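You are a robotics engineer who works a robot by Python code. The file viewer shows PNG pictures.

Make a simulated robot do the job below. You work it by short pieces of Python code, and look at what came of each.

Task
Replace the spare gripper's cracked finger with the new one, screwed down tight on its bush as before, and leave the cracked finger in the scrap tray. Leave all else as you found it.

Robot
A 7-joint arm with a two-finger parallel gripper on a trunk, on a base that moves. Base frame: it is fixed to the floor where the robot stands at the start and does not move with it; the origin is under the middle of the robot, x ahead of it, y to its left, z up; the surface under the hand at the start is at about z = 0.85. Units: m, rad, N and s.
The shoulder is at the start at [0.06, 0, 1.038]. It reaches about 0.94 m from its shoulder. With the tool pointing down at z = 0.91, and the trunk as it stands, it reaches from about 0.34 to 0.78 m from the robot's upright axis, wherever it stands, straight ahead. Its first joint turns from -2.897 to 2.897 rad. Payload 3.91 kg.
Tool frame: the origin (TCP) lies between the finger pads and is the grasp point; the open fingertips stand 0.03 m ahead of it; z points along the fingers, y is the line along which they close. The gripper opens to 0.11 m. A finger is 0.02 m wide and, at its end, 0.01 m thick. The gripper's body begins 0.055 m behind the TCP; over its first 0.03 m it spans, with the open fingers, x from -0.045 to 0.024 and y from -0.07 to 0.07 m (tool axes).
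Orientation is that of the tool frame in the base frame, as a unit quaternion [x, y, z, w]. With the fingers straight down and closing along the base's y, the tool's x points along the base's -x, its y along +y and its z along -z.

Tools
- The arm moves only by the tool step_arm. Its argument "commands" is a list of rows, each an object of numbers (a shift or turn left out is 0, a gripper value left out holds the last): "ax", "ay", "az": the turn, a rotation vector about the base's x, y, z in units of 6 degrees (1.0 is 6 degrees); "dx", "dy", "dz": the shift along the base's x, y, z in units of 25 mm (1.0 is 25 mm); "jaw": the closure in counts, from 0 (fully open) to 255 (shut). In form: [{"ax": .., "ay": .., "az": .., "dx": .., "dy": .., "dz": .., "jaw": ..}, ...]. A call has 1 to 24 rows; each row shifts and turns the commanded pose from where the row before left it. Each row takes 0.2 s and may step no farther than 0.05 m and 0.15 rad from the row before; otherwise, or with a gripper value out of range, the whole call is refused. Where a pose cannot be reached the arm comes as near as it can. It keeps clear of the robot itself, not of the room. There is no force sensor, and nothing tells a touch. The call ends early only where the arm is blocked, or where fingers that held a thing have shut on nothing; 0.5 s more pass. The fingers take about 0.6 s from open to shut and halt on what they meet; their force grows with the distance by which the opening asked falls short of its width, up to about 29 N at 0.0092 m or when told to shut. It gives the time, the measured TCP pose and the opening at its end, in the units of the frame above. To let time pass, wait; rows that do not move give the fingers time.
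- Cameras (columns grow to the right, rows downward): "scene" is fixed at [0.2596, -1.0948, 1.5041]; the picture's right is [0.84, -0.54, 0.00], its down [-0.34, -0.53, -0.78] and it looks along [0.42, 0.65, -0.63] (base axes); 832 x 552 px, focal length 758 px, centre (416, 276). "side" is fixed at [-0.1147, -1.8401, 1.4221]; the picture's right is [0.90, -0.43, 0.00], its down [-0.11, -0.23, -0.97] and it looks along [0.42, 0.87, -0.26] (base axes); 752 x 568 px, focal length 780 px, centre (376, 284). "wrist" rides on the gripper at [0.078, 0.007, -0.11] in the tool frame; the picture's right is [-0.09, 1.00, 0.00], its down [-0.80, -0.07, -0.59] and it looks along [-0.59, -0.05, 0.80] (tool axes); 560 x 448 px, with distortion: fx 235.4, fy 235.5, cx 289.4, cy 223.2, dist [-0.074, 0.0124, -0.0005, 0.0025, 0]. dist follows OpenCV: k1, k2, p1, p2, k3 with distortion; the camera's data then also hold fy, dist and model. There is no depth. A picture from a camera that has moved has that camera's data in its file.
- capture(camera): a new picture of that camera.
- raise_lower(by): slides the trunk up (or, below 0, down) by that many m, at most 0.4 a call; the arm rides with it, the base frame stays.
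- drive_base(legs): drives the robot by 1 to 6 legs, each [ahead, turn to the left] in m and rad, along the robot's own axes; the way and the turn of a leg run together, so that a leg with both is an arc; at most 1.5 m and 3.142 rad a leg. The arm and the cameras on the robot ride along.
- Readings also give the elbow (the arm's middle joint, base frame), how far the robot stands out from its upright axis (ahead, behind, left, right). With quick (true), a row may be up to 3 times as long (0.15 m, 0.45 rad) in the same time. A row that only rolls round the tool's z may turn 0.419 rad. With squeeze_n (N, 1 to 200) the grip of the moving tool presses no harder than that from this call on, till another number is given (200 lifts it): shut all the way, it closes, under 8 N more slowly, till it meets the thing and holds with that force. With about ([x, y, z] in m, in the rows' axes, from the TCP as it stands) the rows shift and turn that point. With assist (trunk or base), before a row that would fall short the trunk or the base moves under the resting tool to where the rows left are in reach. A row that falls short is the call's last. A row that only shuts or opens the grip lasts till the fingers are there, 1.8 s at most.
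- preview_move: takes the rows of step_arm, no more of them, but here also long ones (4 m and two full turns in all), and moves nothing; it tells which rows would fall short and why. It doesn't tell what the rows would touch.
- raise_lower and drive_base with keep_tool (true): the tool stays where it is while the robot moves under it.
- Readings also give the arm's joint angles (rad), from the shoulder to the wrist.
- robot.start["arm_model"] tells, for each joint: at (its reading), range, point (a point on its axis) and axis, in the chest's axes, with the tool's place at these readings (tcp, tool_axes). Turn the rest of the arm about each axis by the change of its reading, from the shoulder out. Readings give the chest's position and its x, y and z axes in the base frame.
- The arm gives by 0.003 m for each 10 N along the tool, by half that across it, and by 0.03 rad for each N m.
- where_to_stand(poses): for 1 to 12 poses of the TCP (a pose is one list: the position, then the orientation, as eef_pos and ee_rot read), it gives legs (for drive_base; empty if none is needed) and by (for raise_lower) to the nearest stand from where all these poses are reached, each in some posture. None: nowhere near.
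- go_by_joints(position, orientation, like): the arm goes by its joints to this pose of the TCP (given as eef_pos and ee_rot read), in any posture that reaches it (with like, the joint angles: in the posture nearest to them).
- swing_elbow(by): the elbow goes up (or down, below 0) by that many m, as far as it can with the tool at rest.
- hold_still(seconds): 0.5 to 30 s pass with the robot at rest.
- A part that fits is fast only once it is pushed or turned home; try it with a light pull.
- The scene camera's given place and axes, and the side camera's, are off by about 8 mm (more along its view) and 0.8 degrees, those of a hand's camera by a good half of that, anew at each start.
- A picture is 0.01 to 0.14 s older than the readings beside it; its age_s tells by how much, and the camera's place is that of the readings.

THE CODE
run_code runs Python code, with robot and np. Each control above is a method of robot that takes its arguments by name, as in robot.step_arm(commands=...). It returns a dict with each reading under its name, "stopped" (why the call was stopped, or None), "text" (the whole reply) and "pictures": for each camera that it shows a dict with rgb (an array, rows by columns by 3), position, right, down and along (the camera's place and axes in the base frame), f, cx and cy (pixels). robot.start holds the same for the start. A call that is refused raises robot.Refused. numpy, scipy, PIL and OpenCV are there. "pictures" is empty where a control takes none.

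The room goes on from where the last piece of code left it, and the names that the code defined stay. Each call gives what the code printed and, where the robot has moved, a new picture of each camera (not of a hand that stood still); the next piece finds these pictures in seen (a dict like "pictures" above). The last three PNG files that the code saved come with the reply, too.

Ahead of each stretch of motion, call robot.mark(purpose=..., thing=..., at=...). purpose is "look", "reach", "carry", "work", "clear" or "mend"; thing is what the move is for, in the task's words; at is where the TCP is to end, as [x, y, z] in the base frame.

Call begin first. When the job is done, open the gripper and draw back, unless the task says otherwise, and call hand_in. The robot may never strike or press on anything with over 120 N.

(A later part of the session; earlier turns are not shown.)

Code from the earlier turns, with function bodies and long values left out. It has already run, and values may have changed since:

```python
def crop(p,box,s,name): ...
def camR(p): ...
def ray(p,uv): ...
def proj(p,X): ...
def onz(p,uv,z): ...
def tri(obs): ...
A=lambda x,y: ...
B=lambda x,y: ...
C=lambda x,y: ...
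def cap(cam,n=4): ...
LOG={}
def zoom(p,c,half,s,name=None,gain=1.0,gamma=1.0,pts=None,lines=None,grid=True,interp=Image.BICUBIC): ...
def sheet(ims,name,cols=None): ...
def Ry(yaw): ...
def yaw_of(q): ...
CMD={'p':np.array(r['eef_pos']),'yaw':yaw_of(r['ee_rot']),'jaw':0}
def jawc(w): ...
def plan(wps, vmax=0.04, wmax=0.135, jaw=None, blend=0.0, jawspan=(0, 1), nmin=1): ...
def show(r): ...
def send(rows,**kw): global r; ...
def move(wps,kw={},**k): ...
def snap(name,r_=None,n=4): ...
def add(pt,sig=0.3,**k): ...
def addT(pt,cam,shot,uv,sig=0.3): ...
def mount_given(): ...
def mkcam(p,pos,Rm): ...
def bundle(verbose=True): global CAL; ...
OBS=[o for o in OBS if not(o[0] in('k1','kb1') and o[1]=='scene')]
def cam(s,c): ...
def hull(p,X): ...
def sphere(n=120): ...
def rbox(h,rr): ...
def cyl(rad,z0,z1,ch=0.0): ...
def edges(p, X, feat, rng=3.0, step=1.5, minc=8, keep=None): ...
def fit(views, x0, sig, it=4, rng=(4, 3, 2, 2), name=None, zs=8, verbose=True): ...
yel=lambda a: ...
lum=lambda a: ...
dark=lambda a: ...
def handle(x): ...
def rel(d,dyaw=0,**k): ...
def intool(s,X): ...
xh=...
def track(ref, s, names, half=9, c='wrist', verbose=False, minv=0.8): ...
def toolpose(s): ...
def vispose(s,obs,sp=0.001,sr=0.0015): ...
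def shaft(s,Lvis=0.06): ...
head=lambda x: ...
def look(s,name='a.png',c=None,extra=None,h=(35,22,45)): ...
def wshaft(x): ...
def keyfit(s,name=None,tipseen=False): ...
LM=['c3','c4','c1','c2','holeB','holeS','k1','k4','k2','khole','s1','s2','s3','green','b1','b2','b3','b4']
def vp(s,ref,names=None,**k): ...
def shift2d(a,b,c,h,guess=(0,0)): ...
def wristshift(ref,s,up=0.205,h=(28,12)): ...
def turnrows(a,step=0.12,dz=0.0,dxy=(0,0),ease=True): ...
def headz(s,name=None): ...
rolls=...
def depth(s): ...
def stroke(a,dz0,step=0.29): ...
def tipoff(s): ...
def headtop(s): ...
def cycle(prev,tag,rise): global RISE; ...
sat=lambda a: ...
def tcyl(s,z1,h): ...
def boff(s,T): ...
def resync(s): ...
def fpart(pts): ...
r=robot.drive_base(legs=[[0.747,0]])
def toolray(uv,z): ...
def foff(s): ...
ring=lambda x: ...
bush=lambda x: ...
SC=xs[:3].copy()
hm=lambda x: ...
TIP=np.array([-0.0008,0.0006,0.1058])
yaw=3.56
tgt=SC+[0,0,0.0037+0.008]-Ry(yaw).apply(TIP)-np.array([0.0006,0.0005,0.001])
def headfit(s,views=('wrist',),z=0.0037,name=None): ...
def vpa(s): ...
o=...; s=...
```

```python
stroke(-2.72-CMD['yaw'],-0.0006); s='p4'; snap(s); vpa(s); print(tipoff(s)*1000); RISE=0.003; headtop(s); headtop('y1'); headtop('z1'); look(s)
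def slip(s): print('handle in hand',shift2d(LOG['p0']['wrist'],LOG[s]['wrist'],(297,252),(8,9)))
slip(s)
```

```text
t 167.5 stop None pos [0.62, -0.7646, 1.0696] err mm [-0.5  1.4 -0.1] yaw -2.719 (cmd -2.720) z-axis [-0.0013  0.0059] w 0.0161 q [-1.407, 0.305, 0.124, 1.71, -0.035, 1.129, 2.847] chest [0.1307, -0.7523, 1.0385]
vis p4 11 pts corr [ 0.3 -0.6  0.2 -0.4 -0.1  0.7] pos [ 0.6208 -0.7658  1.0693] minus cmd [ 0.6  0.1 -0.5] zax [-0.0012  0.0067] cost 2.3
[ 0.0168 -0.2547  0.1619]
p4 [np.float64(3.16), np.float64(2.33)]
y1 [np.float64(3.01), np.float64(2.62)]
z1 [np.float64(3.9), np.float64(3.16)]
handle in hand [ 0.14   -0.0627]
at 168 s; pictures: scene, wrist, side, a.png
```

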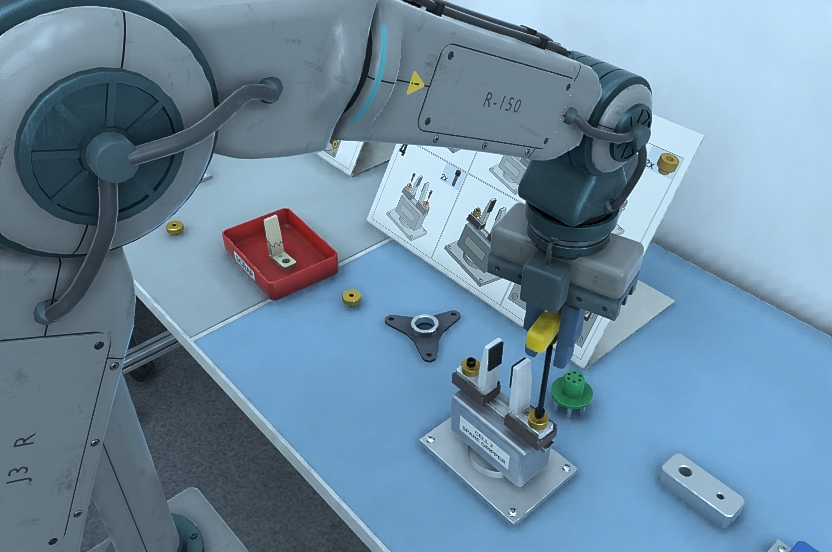

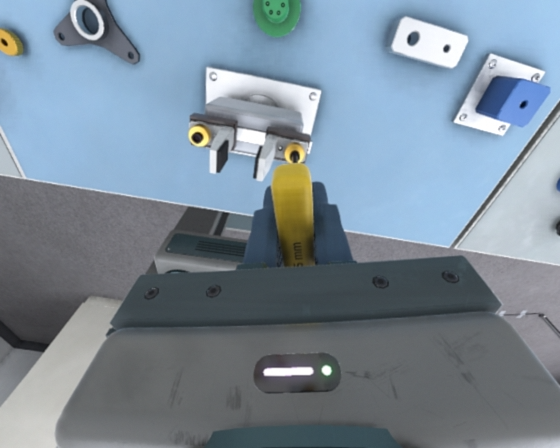

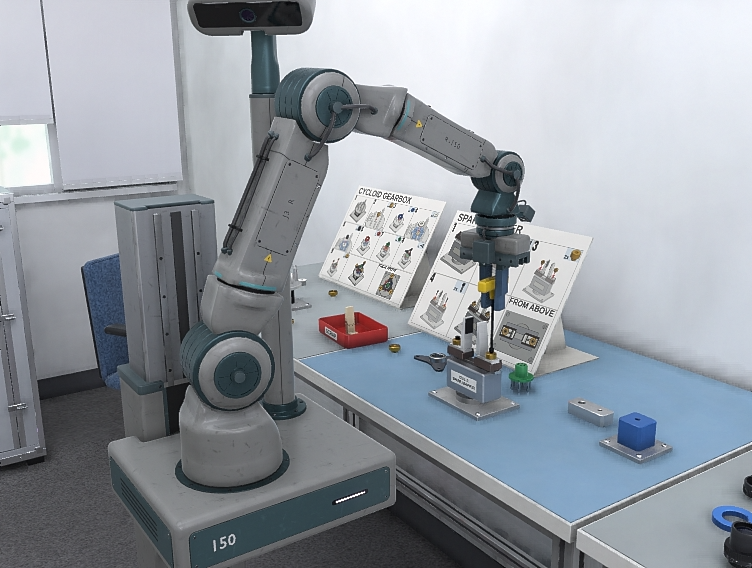

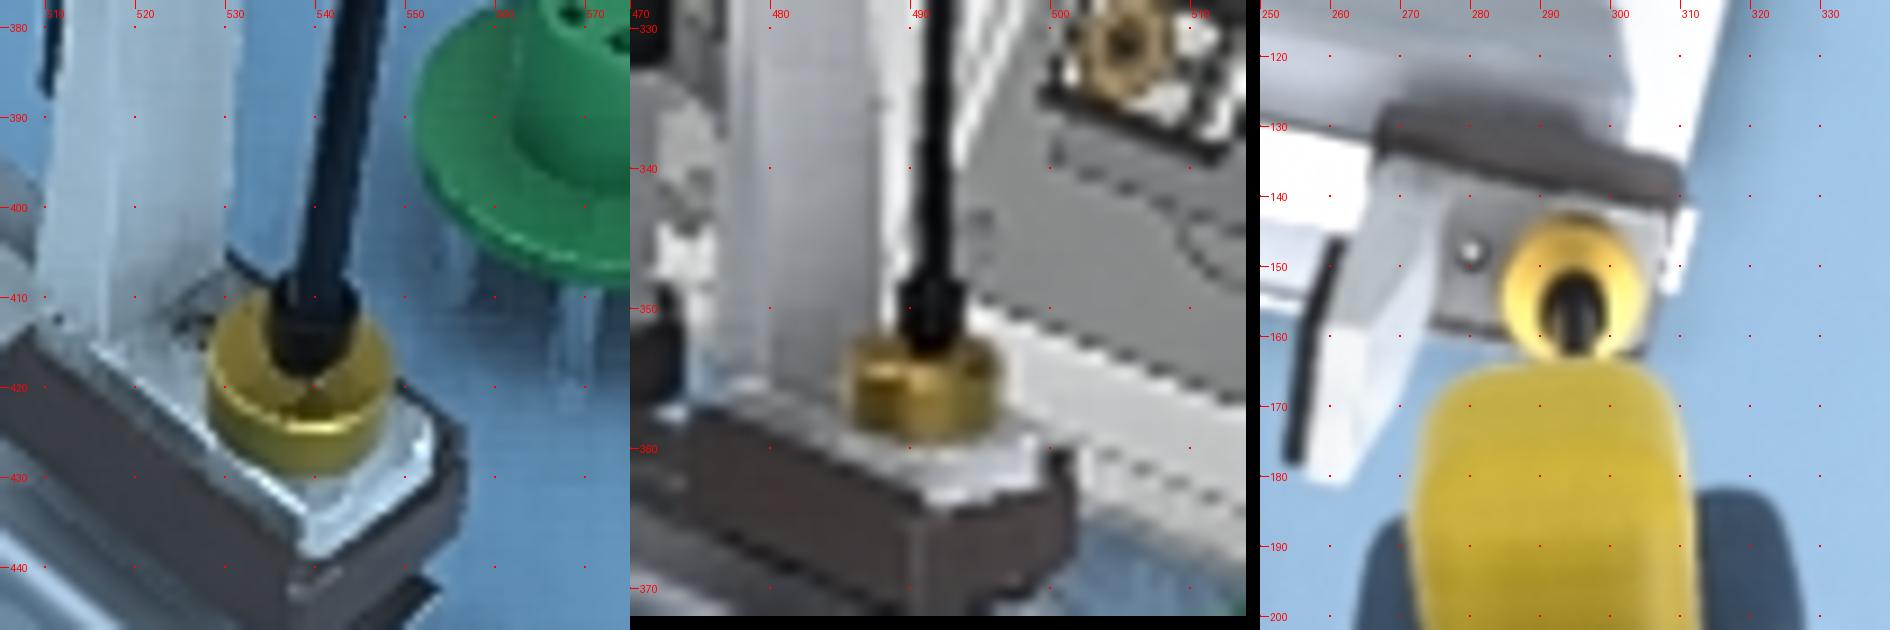

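```python
def reset_in(tag,rise,back=2*np.pi):
    send([{'dz':0.13},{'dz':0.13},{}]+rolls(back+0.04)); s=tag+'0'; snap(s,n=2); vpa(s); o=tipoff(s); print('tip',o*1000)
    rel([0.75*(0.0001-o[0]),0.75*(-0.0002-o[1]),rise-0.003-o[2]],nmin=2); s=tag+'1'; snap(s,n=2); vpa(s); o=tipoff(s); print('tip',o*1000)
    if o[2]>rise-0.0015:
        send(turnrows(-0.25,0.1,ease=False)); s=tag+'1b'; snap(s,n=2); vpa(s); o=tipoff(s); print('tip',o*1000)
    if o[2]>rise-0.0015: look(s); print('not in'); return False
    return True
if reset_in('q',0.0028):
    stroke(-2.72-CMD['yaw'],-0.0009); s='q2'; snap(s); vpa(s); print(tipoff(s)*1000); RISE=0.002; headtop(s); headtop('x1'); look(s); slip(s)
```

```text
t 172.0 stop None pos [0.621, -0.7663, 1.077] err mm [ 0.7 -0.5  0.8] yaw -2.679 (cmd 3.603) z-axis [-0.0042  0.0093] w 0.0161 q [-0.59, 0.686, 1.381, 1.691, -0.682, 1.356, -2.927] chest [0.1294, -0.7526, 1.0375]
vis q0 11 pts corr [ 0.3  0.   0.   0.4 -0.4  0.9] pos [ 0.6214 -0.7666  1.0765] minus cmd [ 1.2 -0.7  0.2] zax [-0.0046  0.0083] cost 1.2
tip [ 0.3056 -0.8985  7.3778]
t 172.7 stop None pos [0.6209, -0.7668, 1.0689] err mm [ 0.8 -1.5  0.2] yaw -2.684 (cmd 3.603) z-axis [-0.0029  0.0034] w 0.0161 q [-0.593, 0.689, 1.372, 1.707, -0.689, 1.337, -2.915] chest [0.1295, -0.7528, 1.0375]
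vis q1 11 pts corr [-0.   0.3  0.4  0.6 -0.2  0.9] pos [ 0.6208 -0.7655  1.0692] minus cmd [ 0.7 -0.2  0.5] zax [-0.0019  0.0051] cost 3.4
tip [-0.0433 -0.2176  0.0562]
t 178.0 stop None pos [0.62, -0.765, 1.068] err mm [-0.1  0.3  0.2] yaw -2.716 (cmd -2.720) z-axis [0.0035 0.0028] w 0.0161 q [-1.412, 0.302, 0.122, 1.714, -0.037, 1.122, 2.848] chest [0.1295, -0.7528, 1.0375]
vis q2 11 pts corr [-0.1  0.7  0.2  1.5 -0.2  0. ] pos [ 0.6205 -0.7648  1.0682] minus cmd [0.4 0.5 0.5] zax [0.004  0.0042] cost 4.5
[ 0.2465  0.436  -0.8685]
q2 [np.float64(2.23), np.float64(1.53)]
x1 [np.float64(2.21), np.float64(1.79)]
handle in hand [ 0.0518 -0.1493]
at 178 s; pictures: scene, wrist, side, a.png
```

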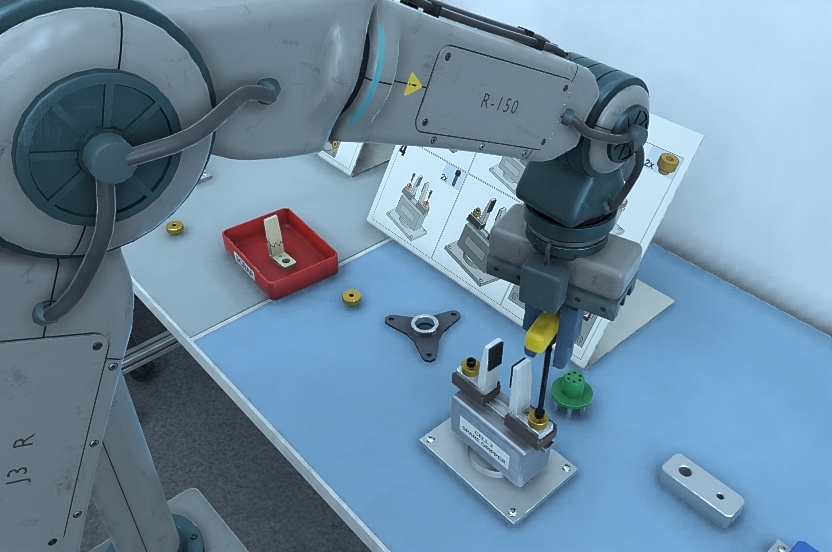

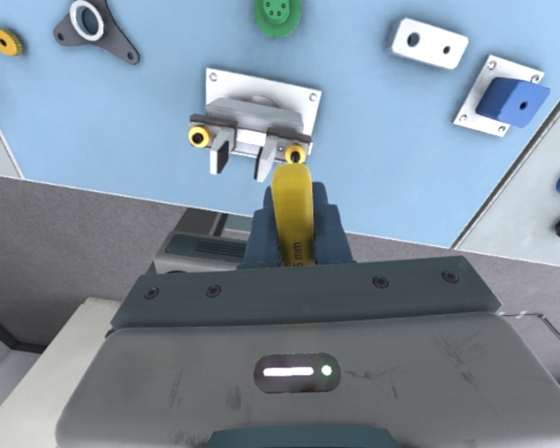

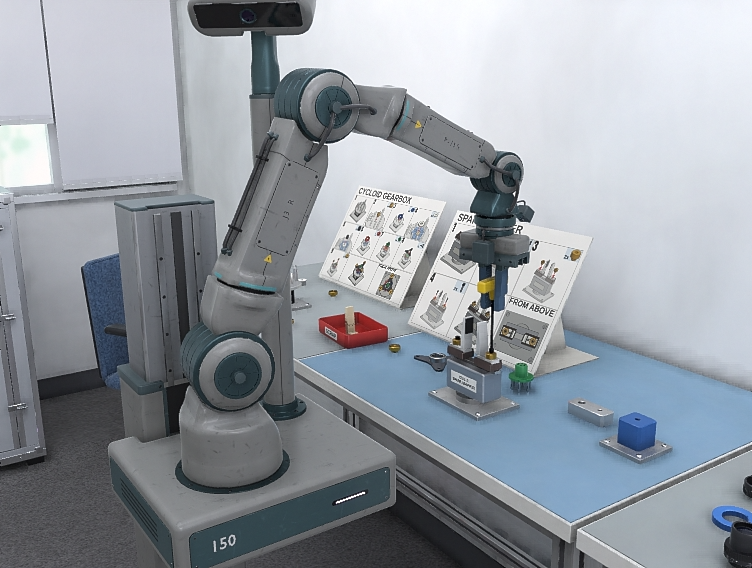

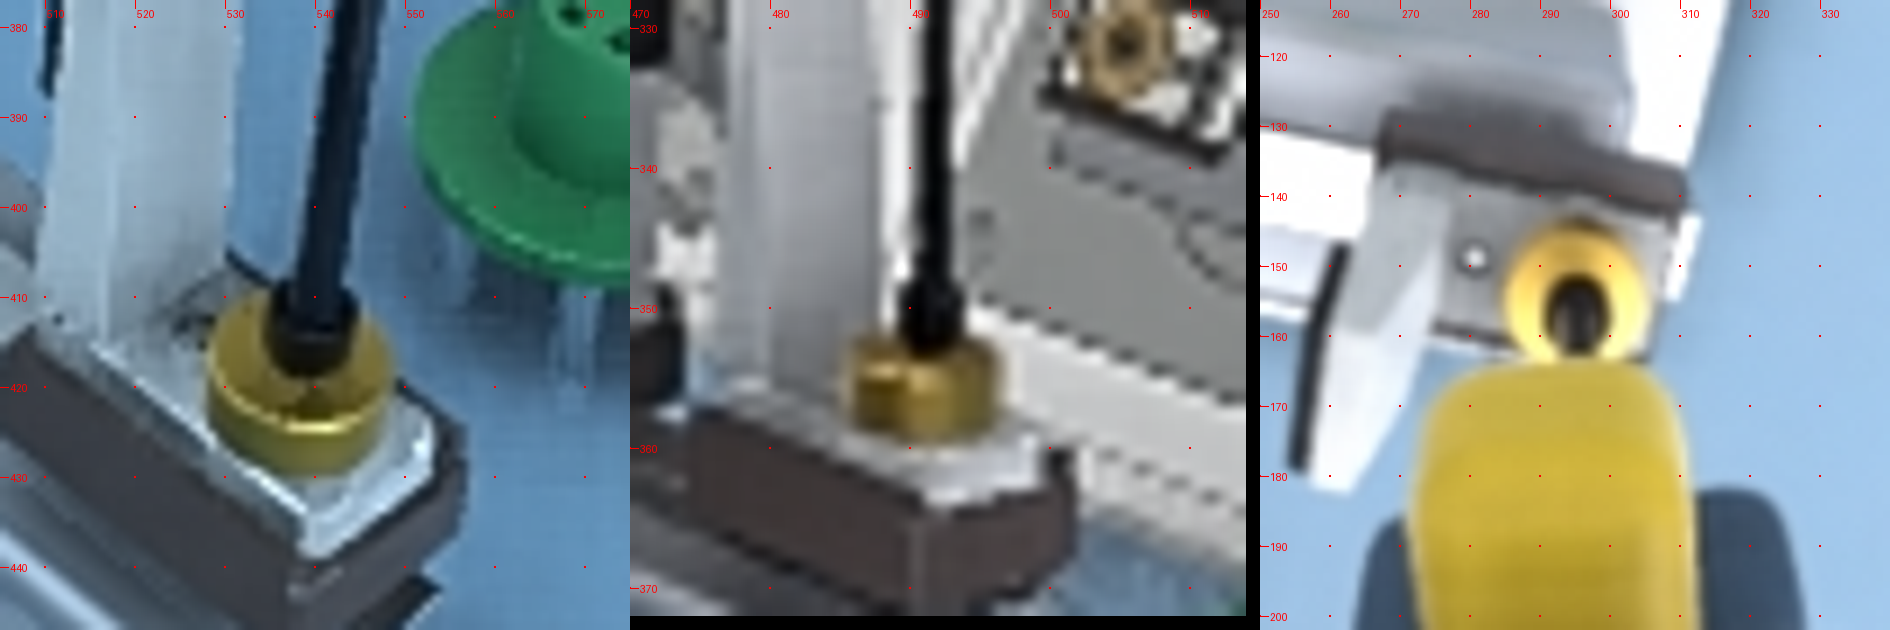

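```python
if reset_in('s',0.0019):
    stroke(-2.72-CMD['yaw'],-0.0009); s='s2_'; snap(s); vpa(s); print(tipoff(s)*1000); RISE=0.001; headtop(s); headtop('v1'); look(s); slip(s)
```

```text
t 182.4 stop None pos [0.6194, -0.7646, 1.0732] err mm [-0.7  0.7 -1.1] yaw -2.684 (cmd 3.603) z-axis [-0.0029  0.0034] w 0.0161 q [-0.588, 0.696, 1.389, 1.703, -0.698, 1.351, -2.906] chest [0.1306, -0.7537, 1.0397]
vis s0 11 pts corr [ 0.4 -0.1  0.3  1.8 -0.1 -0.6] pos [ 0.6204 -0.7657  1.0729] minus cmd [ 0.3 -0.4 -1.4] zax [-0.0027  0.0047] cost 3.7
tip [-0.5115 -0.473   3.7997]
t 183.1 stop None pos [0.6196, -0.7642, 1.0677] err mm [-1.   0.9 -1.7] yaw -2.684 (cmd 3.603) z-axis [-0.0009  0.0039] w 0.0161 q [-0.592, 0.7, 1.382, 1.71, -0.703, 1.34, -2.904] chest [0.1306, -0.7537, 1.0397]
vis s1 11 pts corr [ 0.8 -0.3  0.1  0.9 -0.5 -0.2] pos [ 0.6211 -0.7651  1.0688] minus cmd [ 0.5  0.1 -0.6] zax [-0.0011  0.005 ] cost 1.8
tip [ 0.3342  0.2389 -0.3444]
t 188.1 stop None pos [0.6196, -0.7643, 1.0672] err mm [-1.   0.8 -1.3] yaw -2.714 (cmd -2.720) z-axis [0. 0.] w 0.0161 q [-1.41, 0.309, 0.126, 1.71, -0.04, 1.127, 2.848] chest [0.1306, -0.7537, 1.0396]
vis s2_ 10 pts corr [ 0.5  0.1  0.1  2.1 -0.3  2.1] pos [ 0.6209 -0.7647  1.0676] minus cmd [ 0.2  0.4 -0.9] zax [-0.0005  0.0021] cost 4.5
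[ 0.1295  0.2778 -1.549 ]
s2_ [np.float64(1.43), np.float64(0.73)]
v1 [np.float64(1.41), np.float64(0.71)]
handle in hand [ 0.0742 -0.2142]
at 188 s; pictures: scene, wrist, side, a.png
```

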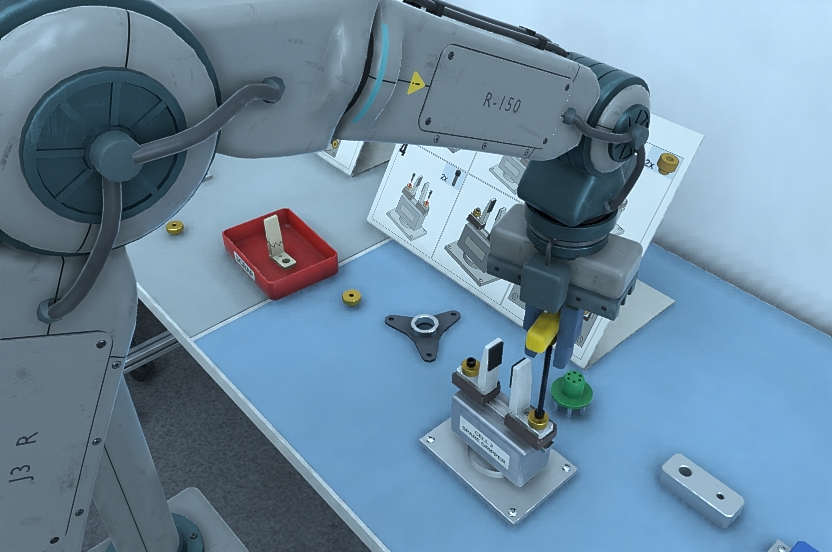

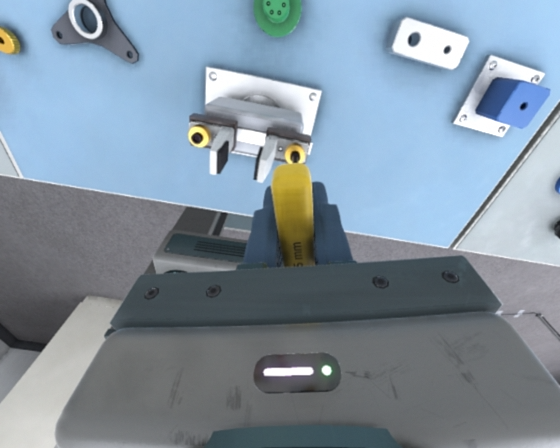

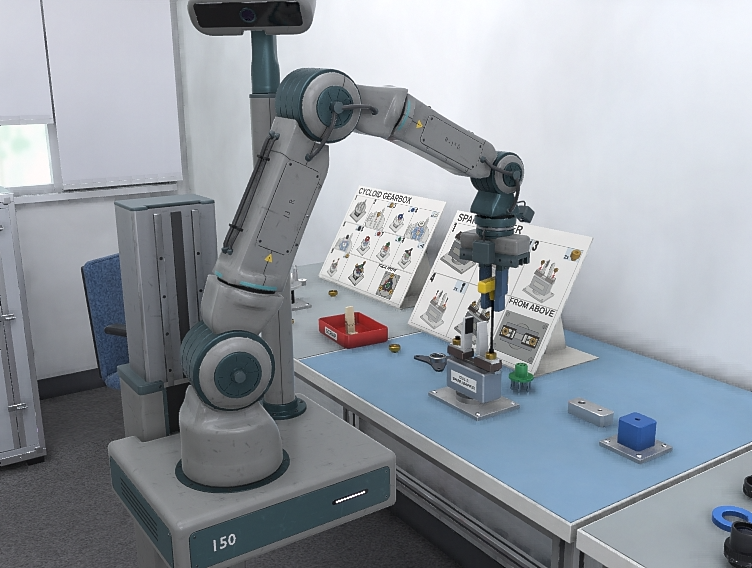

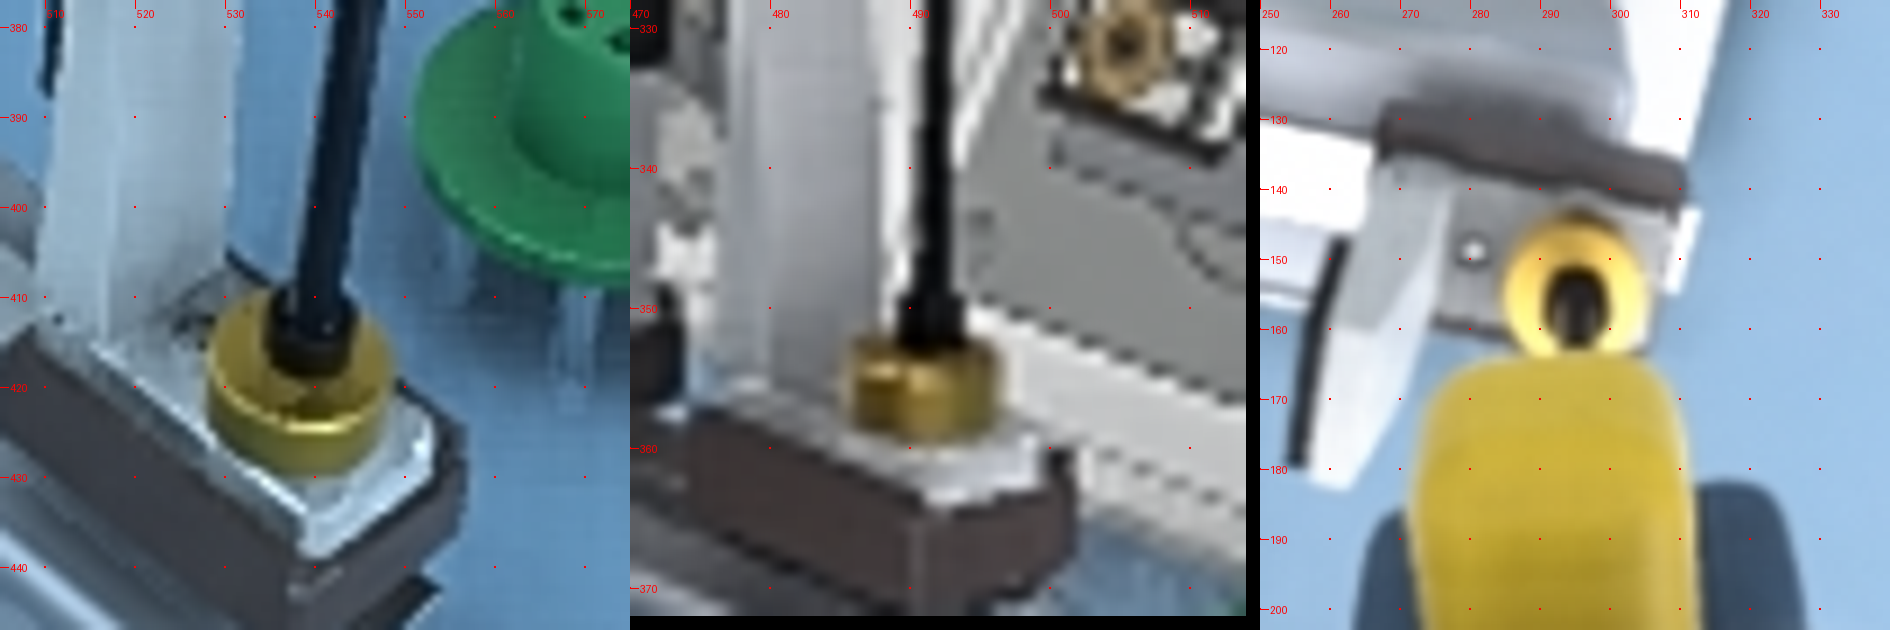

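```python
def handleyaw(s):
    w=mkcam(LOG[s]['wrist'],CAL['mt'],CAL['mR'])
    x=fit([(w,lambda x:handle(np.r_[x[0],x[1],-0.0155,x[2],0,0,xh[6:]]),yel,lambda q,n:q[1]<215)],[0,0,0],[.002,.002,.1],it=5,rng=(8,5,3,2),verbose=False); return np.round(x*1000,1)
def lag(): return (yaw_of(r['ee_rot'])-CMD['yaw']+np.pi)%(2*np.pi)-np.pi
print(handleyaw('p0'),handleyaw('s2_'))
if reset_in('tt',0.0007):
    stroke(-1.3-CMD['yaw'],-0.0009); s='tt2'; snap(s); vpa(s); print(tipoff(s)*1000,handleyaw(s)); RISE=0.0003; headtop(s); headtop('u5'); headtop('u3'); look(s)
```

```text
[ 0.1 -1.3 40.5] [ 0.2 -1.2 40.1]
t 192.5 stop None pos [0.6209, -0.7659, 1.075] err mm [ 0.3 -0.7  0. ] yaw -2.677 (cmd 3.603) z-axis [0.0045 0.0072] w 0.0161 q [-0.585, 0.7, 1.4, 1.703, -0.705, 1.353, -2.906] chest [0.1305, -0.7536, 1.0398]
vis tt0 11 pts corr [ 0.   1.   0.3  0.4 -0.3 -1. ] pos [ 0.6206 -0.7648  1.075 ] minus cmd [-0.1  0.3  0. ] zax [0.0046 0.0065] cost 3.3
tip [0.4121 0.6686 5.8901]
t 193.1 stop None pos [0.6205, -0.7659, 1.0668] err mm [ 0.1 -0.1  0. ] yaw -2.682 (cmd 3.603) z-axis [0.0034 0.0029] w 0.0161 q [-0.59, 0.705, 1.388, 1.716, -0.714, 1.337, -2.896] chest [0.1302, -0.7537, 1.0399]
vis tt1 10 pts corr [-0.3  0.8  0.4  1.2 -0.1  0.5] pos [ 0.6207 -0.765   1.0671] minus cmd [0.3 0.8 0.3] zax [0.0041 0.0038] cost 3.0
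tip [ 0.4459  0.2166 -1.9939]
t 197.4 stop None pos [0.6188, -0.7663, 1.0659] err mm [-1.6 -0.5  0. ] yaw -1.304 (cmd -1.300) z-axis [-0.0027  0.0096] w 0.0161 q [-1.223, 0.319, 0.351, 1.717, -0.11, 1.126, 1.497] chest [0.1303, -0.7535, 1.0397]
vis tt2 8 pts corr [-0.2  0.5 -0.  -0.1 -0.8  0.4] pos [ 0.6191 -0.7655  1.0663] minus cmd [-0.1  0.6  0.4] zax [-0.0017  0.0092] cost 6.5
[-0.5192  0.5574 -2.8626] [ 0.1 -1.  31.4]
tt2 [np.float64(0.57), np.float64(-0.07)]
u5 [np.float64(0.42), np.float64(-0.1)]
u3 [np.float64(0.43), np.float64(0.02)]
at 197 s; pictures: scene, wrist, side, a.png
```

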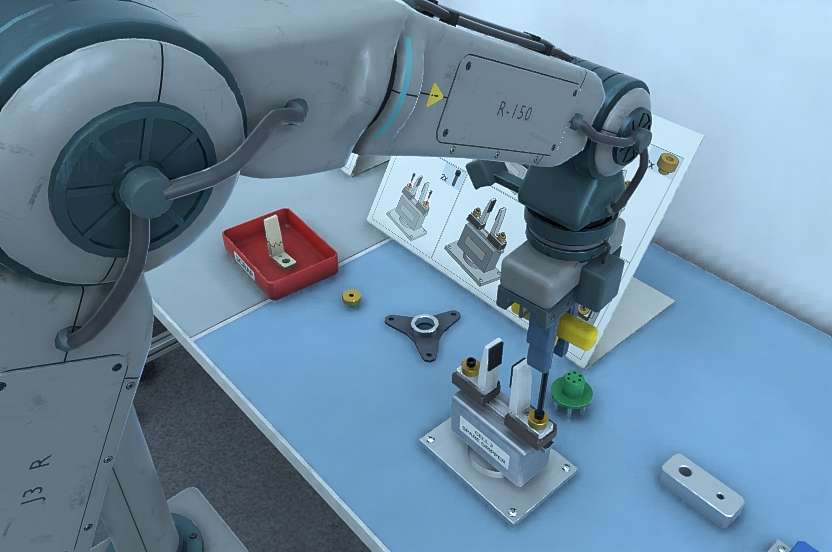

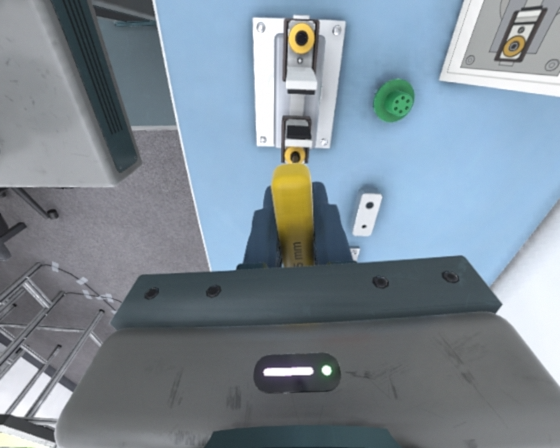

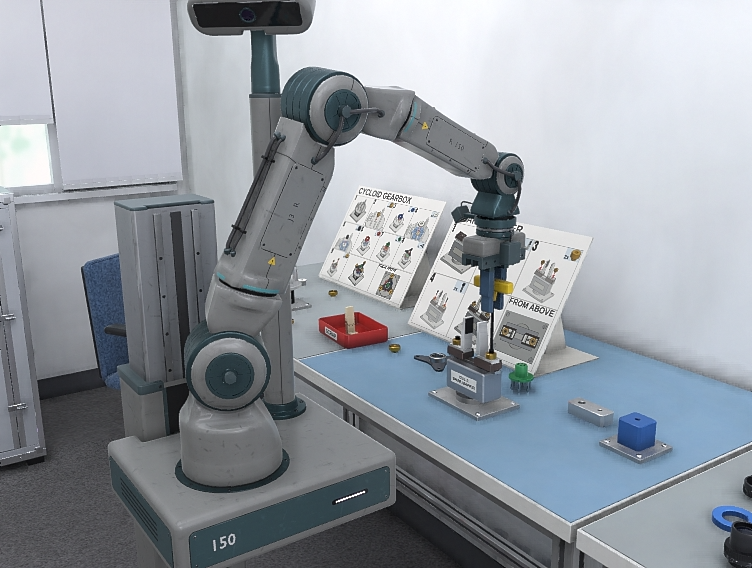

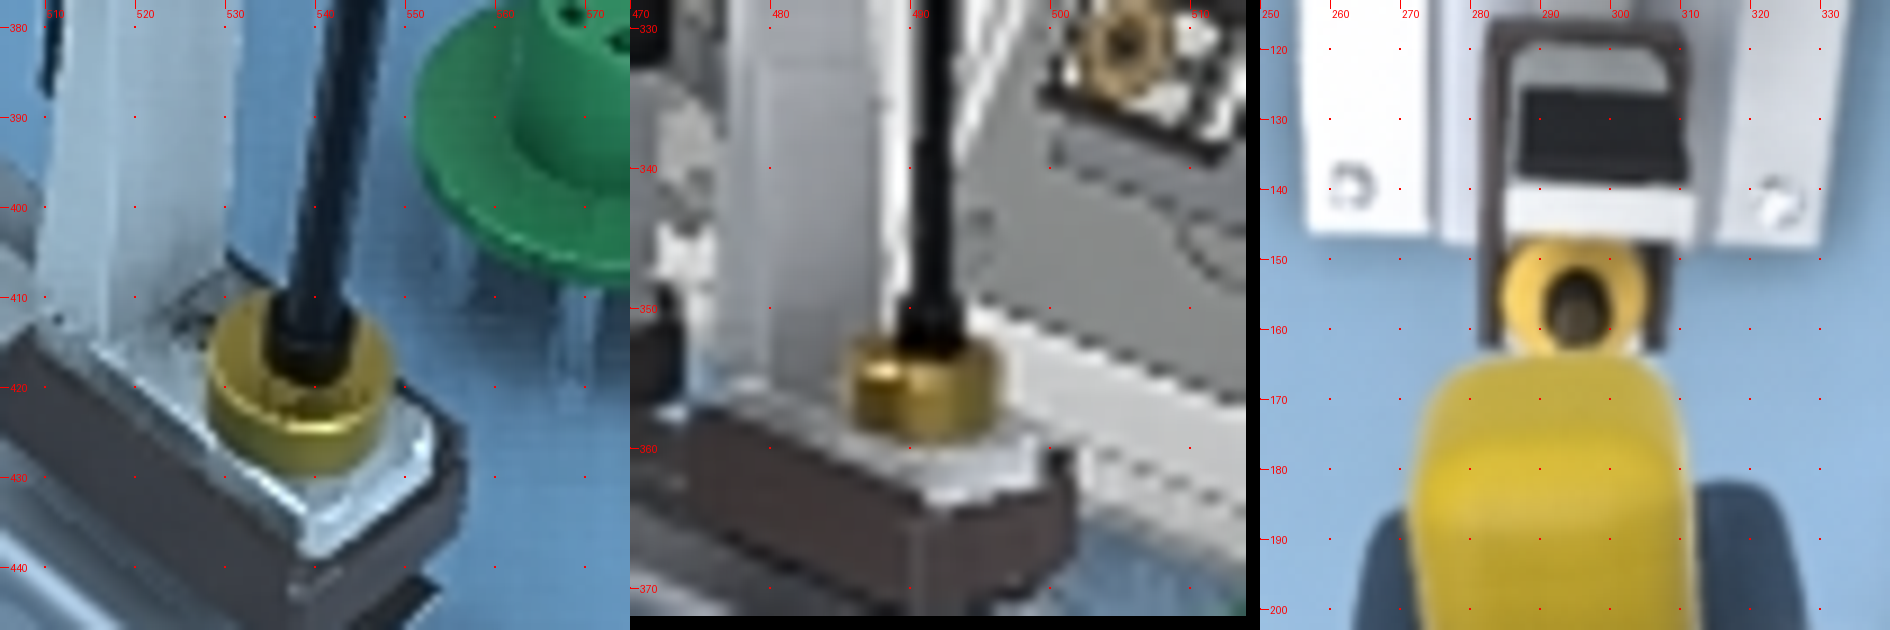

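```python
import inspect
robot.mark(purpose='work',thing="new finger's screw",at=[0.619,-0.7655,1.066])
for i in range(4):
    send(turnrows(-0.24,0.12,ease=False,dz=-0.00004)); s='tu%d'%i; snap(s,n=2)
    print('yaw',CMD['yaw'],'lag',lag(),'w',r['width'],handleyaw(s))
    if lag()>0.012 or r['width']>0.0168: break
vpa(s); print(tipoff(s)*1000); RISE=0; headtop(s); look(s)
```

```text
t 198.1 stop None pos [0.6191, -0.7658, 1.0659] err mm [-0.2  0.1  0.1] yaw -1.543 (cmd -1.540) z-axis [-0.0029  0.0084] w 0.0161 q [-1.257, 0.318, 0.311, 1.716, -0.098, 1.127, 1.728] chest [0.1304, -0.7535, 1.0398]
yaw -1.540000000000001 lag -0.0025212139404384715 w 0.0161 [ 0.2 -1.  32.9]
t 198.8 stop None pos [0.6206, -0.7641, 1.0662] err mm [1.1 1.7 0.4] yaw -1.781 (cmd -1.780) z-axis [-0.005   0.0062] w 0.0161 q [-1.288, 0.316, 0.272, 1.714, -0.086, 1.126, 1.953] chest [0.1302, -0.7537, 1.0397]
yaw -1.7800000000000011 lag -0.0005658633835130544 w 0.0161 [ 0.2 -1.  33.9]
t 199.5 stop None pos [0.6207, -0.7638, 1.0661] err mm [0.9 1.9 0.3] yaw -2.024 (cmd -2.020) z-axis [-0.0032  0.0051] w 0.0161 q [-1.321, 0.314, 0.232, 1.716, -0.073, 1.124, 2.187] chest [0.1303, -0.7535, 1.0397]
yaw -2.0200000000000014 lag -0.0044021127260429616 w 0.0161 [ 0.2 -1.1 35.1]
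t 200.2 stop None pos [0.6208, -0.7645, 1.0661] err mm [0.8 1.2 0.4] yaw -2.264 (cmd -2.260) z-axis [0.0002 0.0089] w 0.0161 q [-1.347, 0.309, 0.195, 1.717, -0.056, 1.119, 2.409] chest [0.1306, -0.7534, 1.0397]
yaw -2.2600000000000016 lag -0.003523965626368142 w 0.0161 [ 0.2 -1.  34.3]
vis tu3 10 pts corr [-0.3  0.   0.2  1.5  0.1  2.1] pos [ 0.6204 -0.7657  1.0665] minus cmd [0.4 0.  0.8] zax [-0.0003  0.0102] cost 4.2
[ 0.1769  0.0768 -2.6119]
tu3 [np.float64(0.5), np.float64(-0.09)]
at 200 s; pictures: scene, wrist, side, a.png
```

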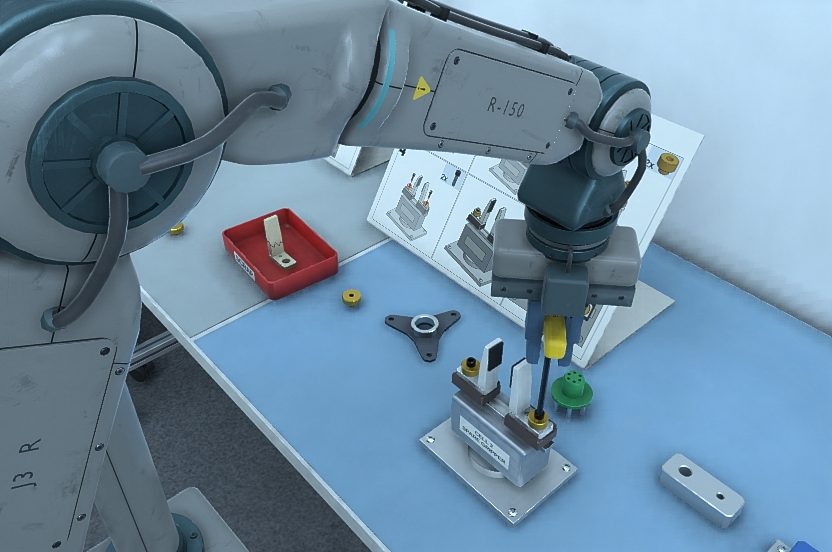

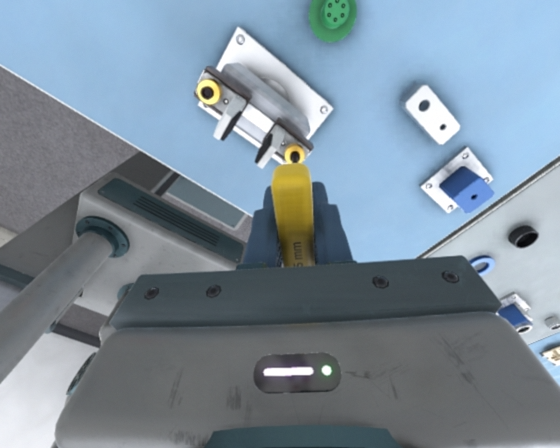

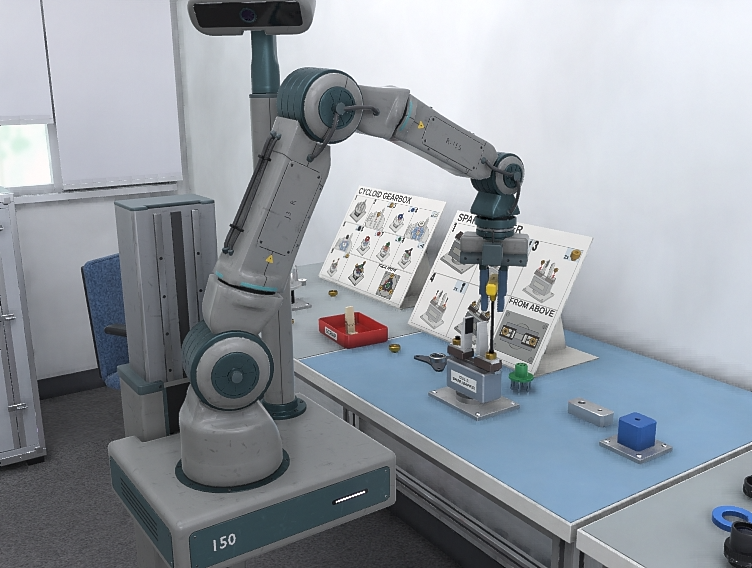

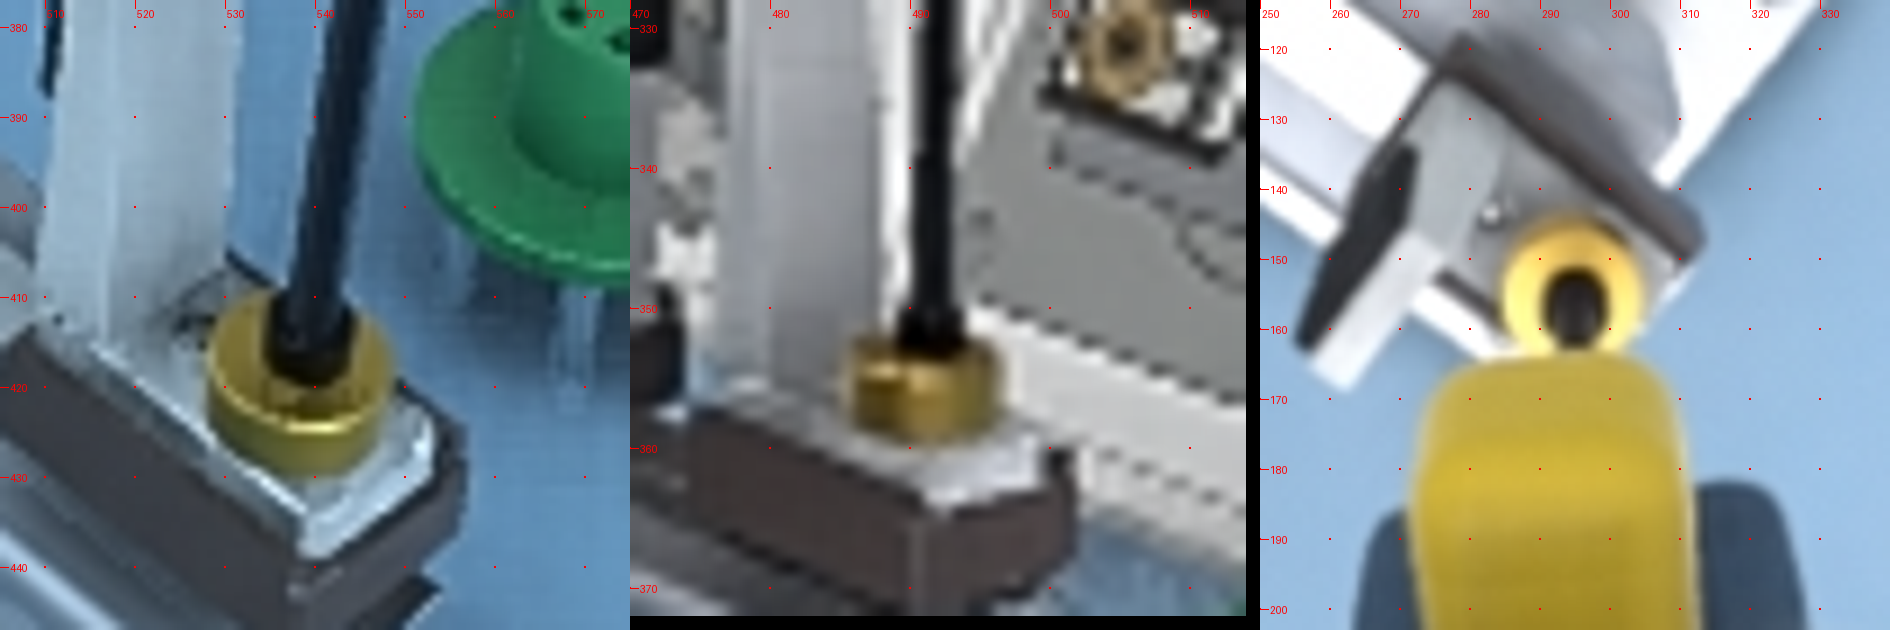

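```python
for i in range(3):
    send(turnrows(-0.17,0.12,ease=False,dz=-0.0001)); s='tv%d'%i; snap(s,n=2)
    print('yaw',CMD['yaw'],'lag',lag(),'w',r['width'],handleyaw(s))
    if lag()>0.012 or r['width']>0.0168: break
vpa(s); print(tipoff(s)*1000); RISE=0; headtop(s); look(s)
```

```text
t 200.9 stop None pos [0.6192, -0.767, 1.0663] err mm [-1.  -1.3  0.7] yaw -2.429 (cmd -2.430) z-axis [0.0066 0.011 ] w 0.0161 q [-1.368, 0.307, 0.169, 1.721, -0.045, 1.114, 2.566] chest [0.1302, -0.7537, 1.0398]
yaw -2.4300000000000015 lag 0.0014762356333486437 w 0.0161 [ 0.2 -1.1 35.6]
t 201.8 stop None pos [0.6197, -0.7666, 1.0662] err mm [-0.6 -0.8  0.7] yaw -2.603 (cmd -2.600) z-axis [0.0017 0.0088] w 0.0161 q [-1.393, 0.307, 0.141, 1.717, -0.042, 1.117, 2.735] chest [0.1304, -0.7537, 1.0397]
yaw -2.6000000000000014 lag -0.0031445956819853293 w 0.0161 [ 0.2 -1.1 38.8]
t 202.8 stop None pos [0.6199, -0.765, 1.0669] err mm [-0.6  0.8  1.5] yaw -2.770 (cmd -2.770) z-axis [0.0055 0.0031] w 0.0161 q [-1.417, 0.305, 0.115, 1.721, -0.037, 1.114, 2.901] chest [0.1304, -0.7537, 1.0398]
yaw -2.7700000000000014 lag 0.0004516685986653002 w 0.0161 [ 0.2 -1.2 40.9]
vis tv2 11 pts corr [-0.6 -0.2 -0.5  0.1  0.5  1. ] pos [ 0.6202 -0.7651  1.0662] minus cmd [-0.2  0.7  0.7] zax [0.0055 0.0027] cost 3.1
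[ 0.0956 -0.0169 -2.9519]
tv2 [np.float64(0.48), np.float64(-0.04)]
at 203 s; pictures: scene, wrist, side, a.png
```

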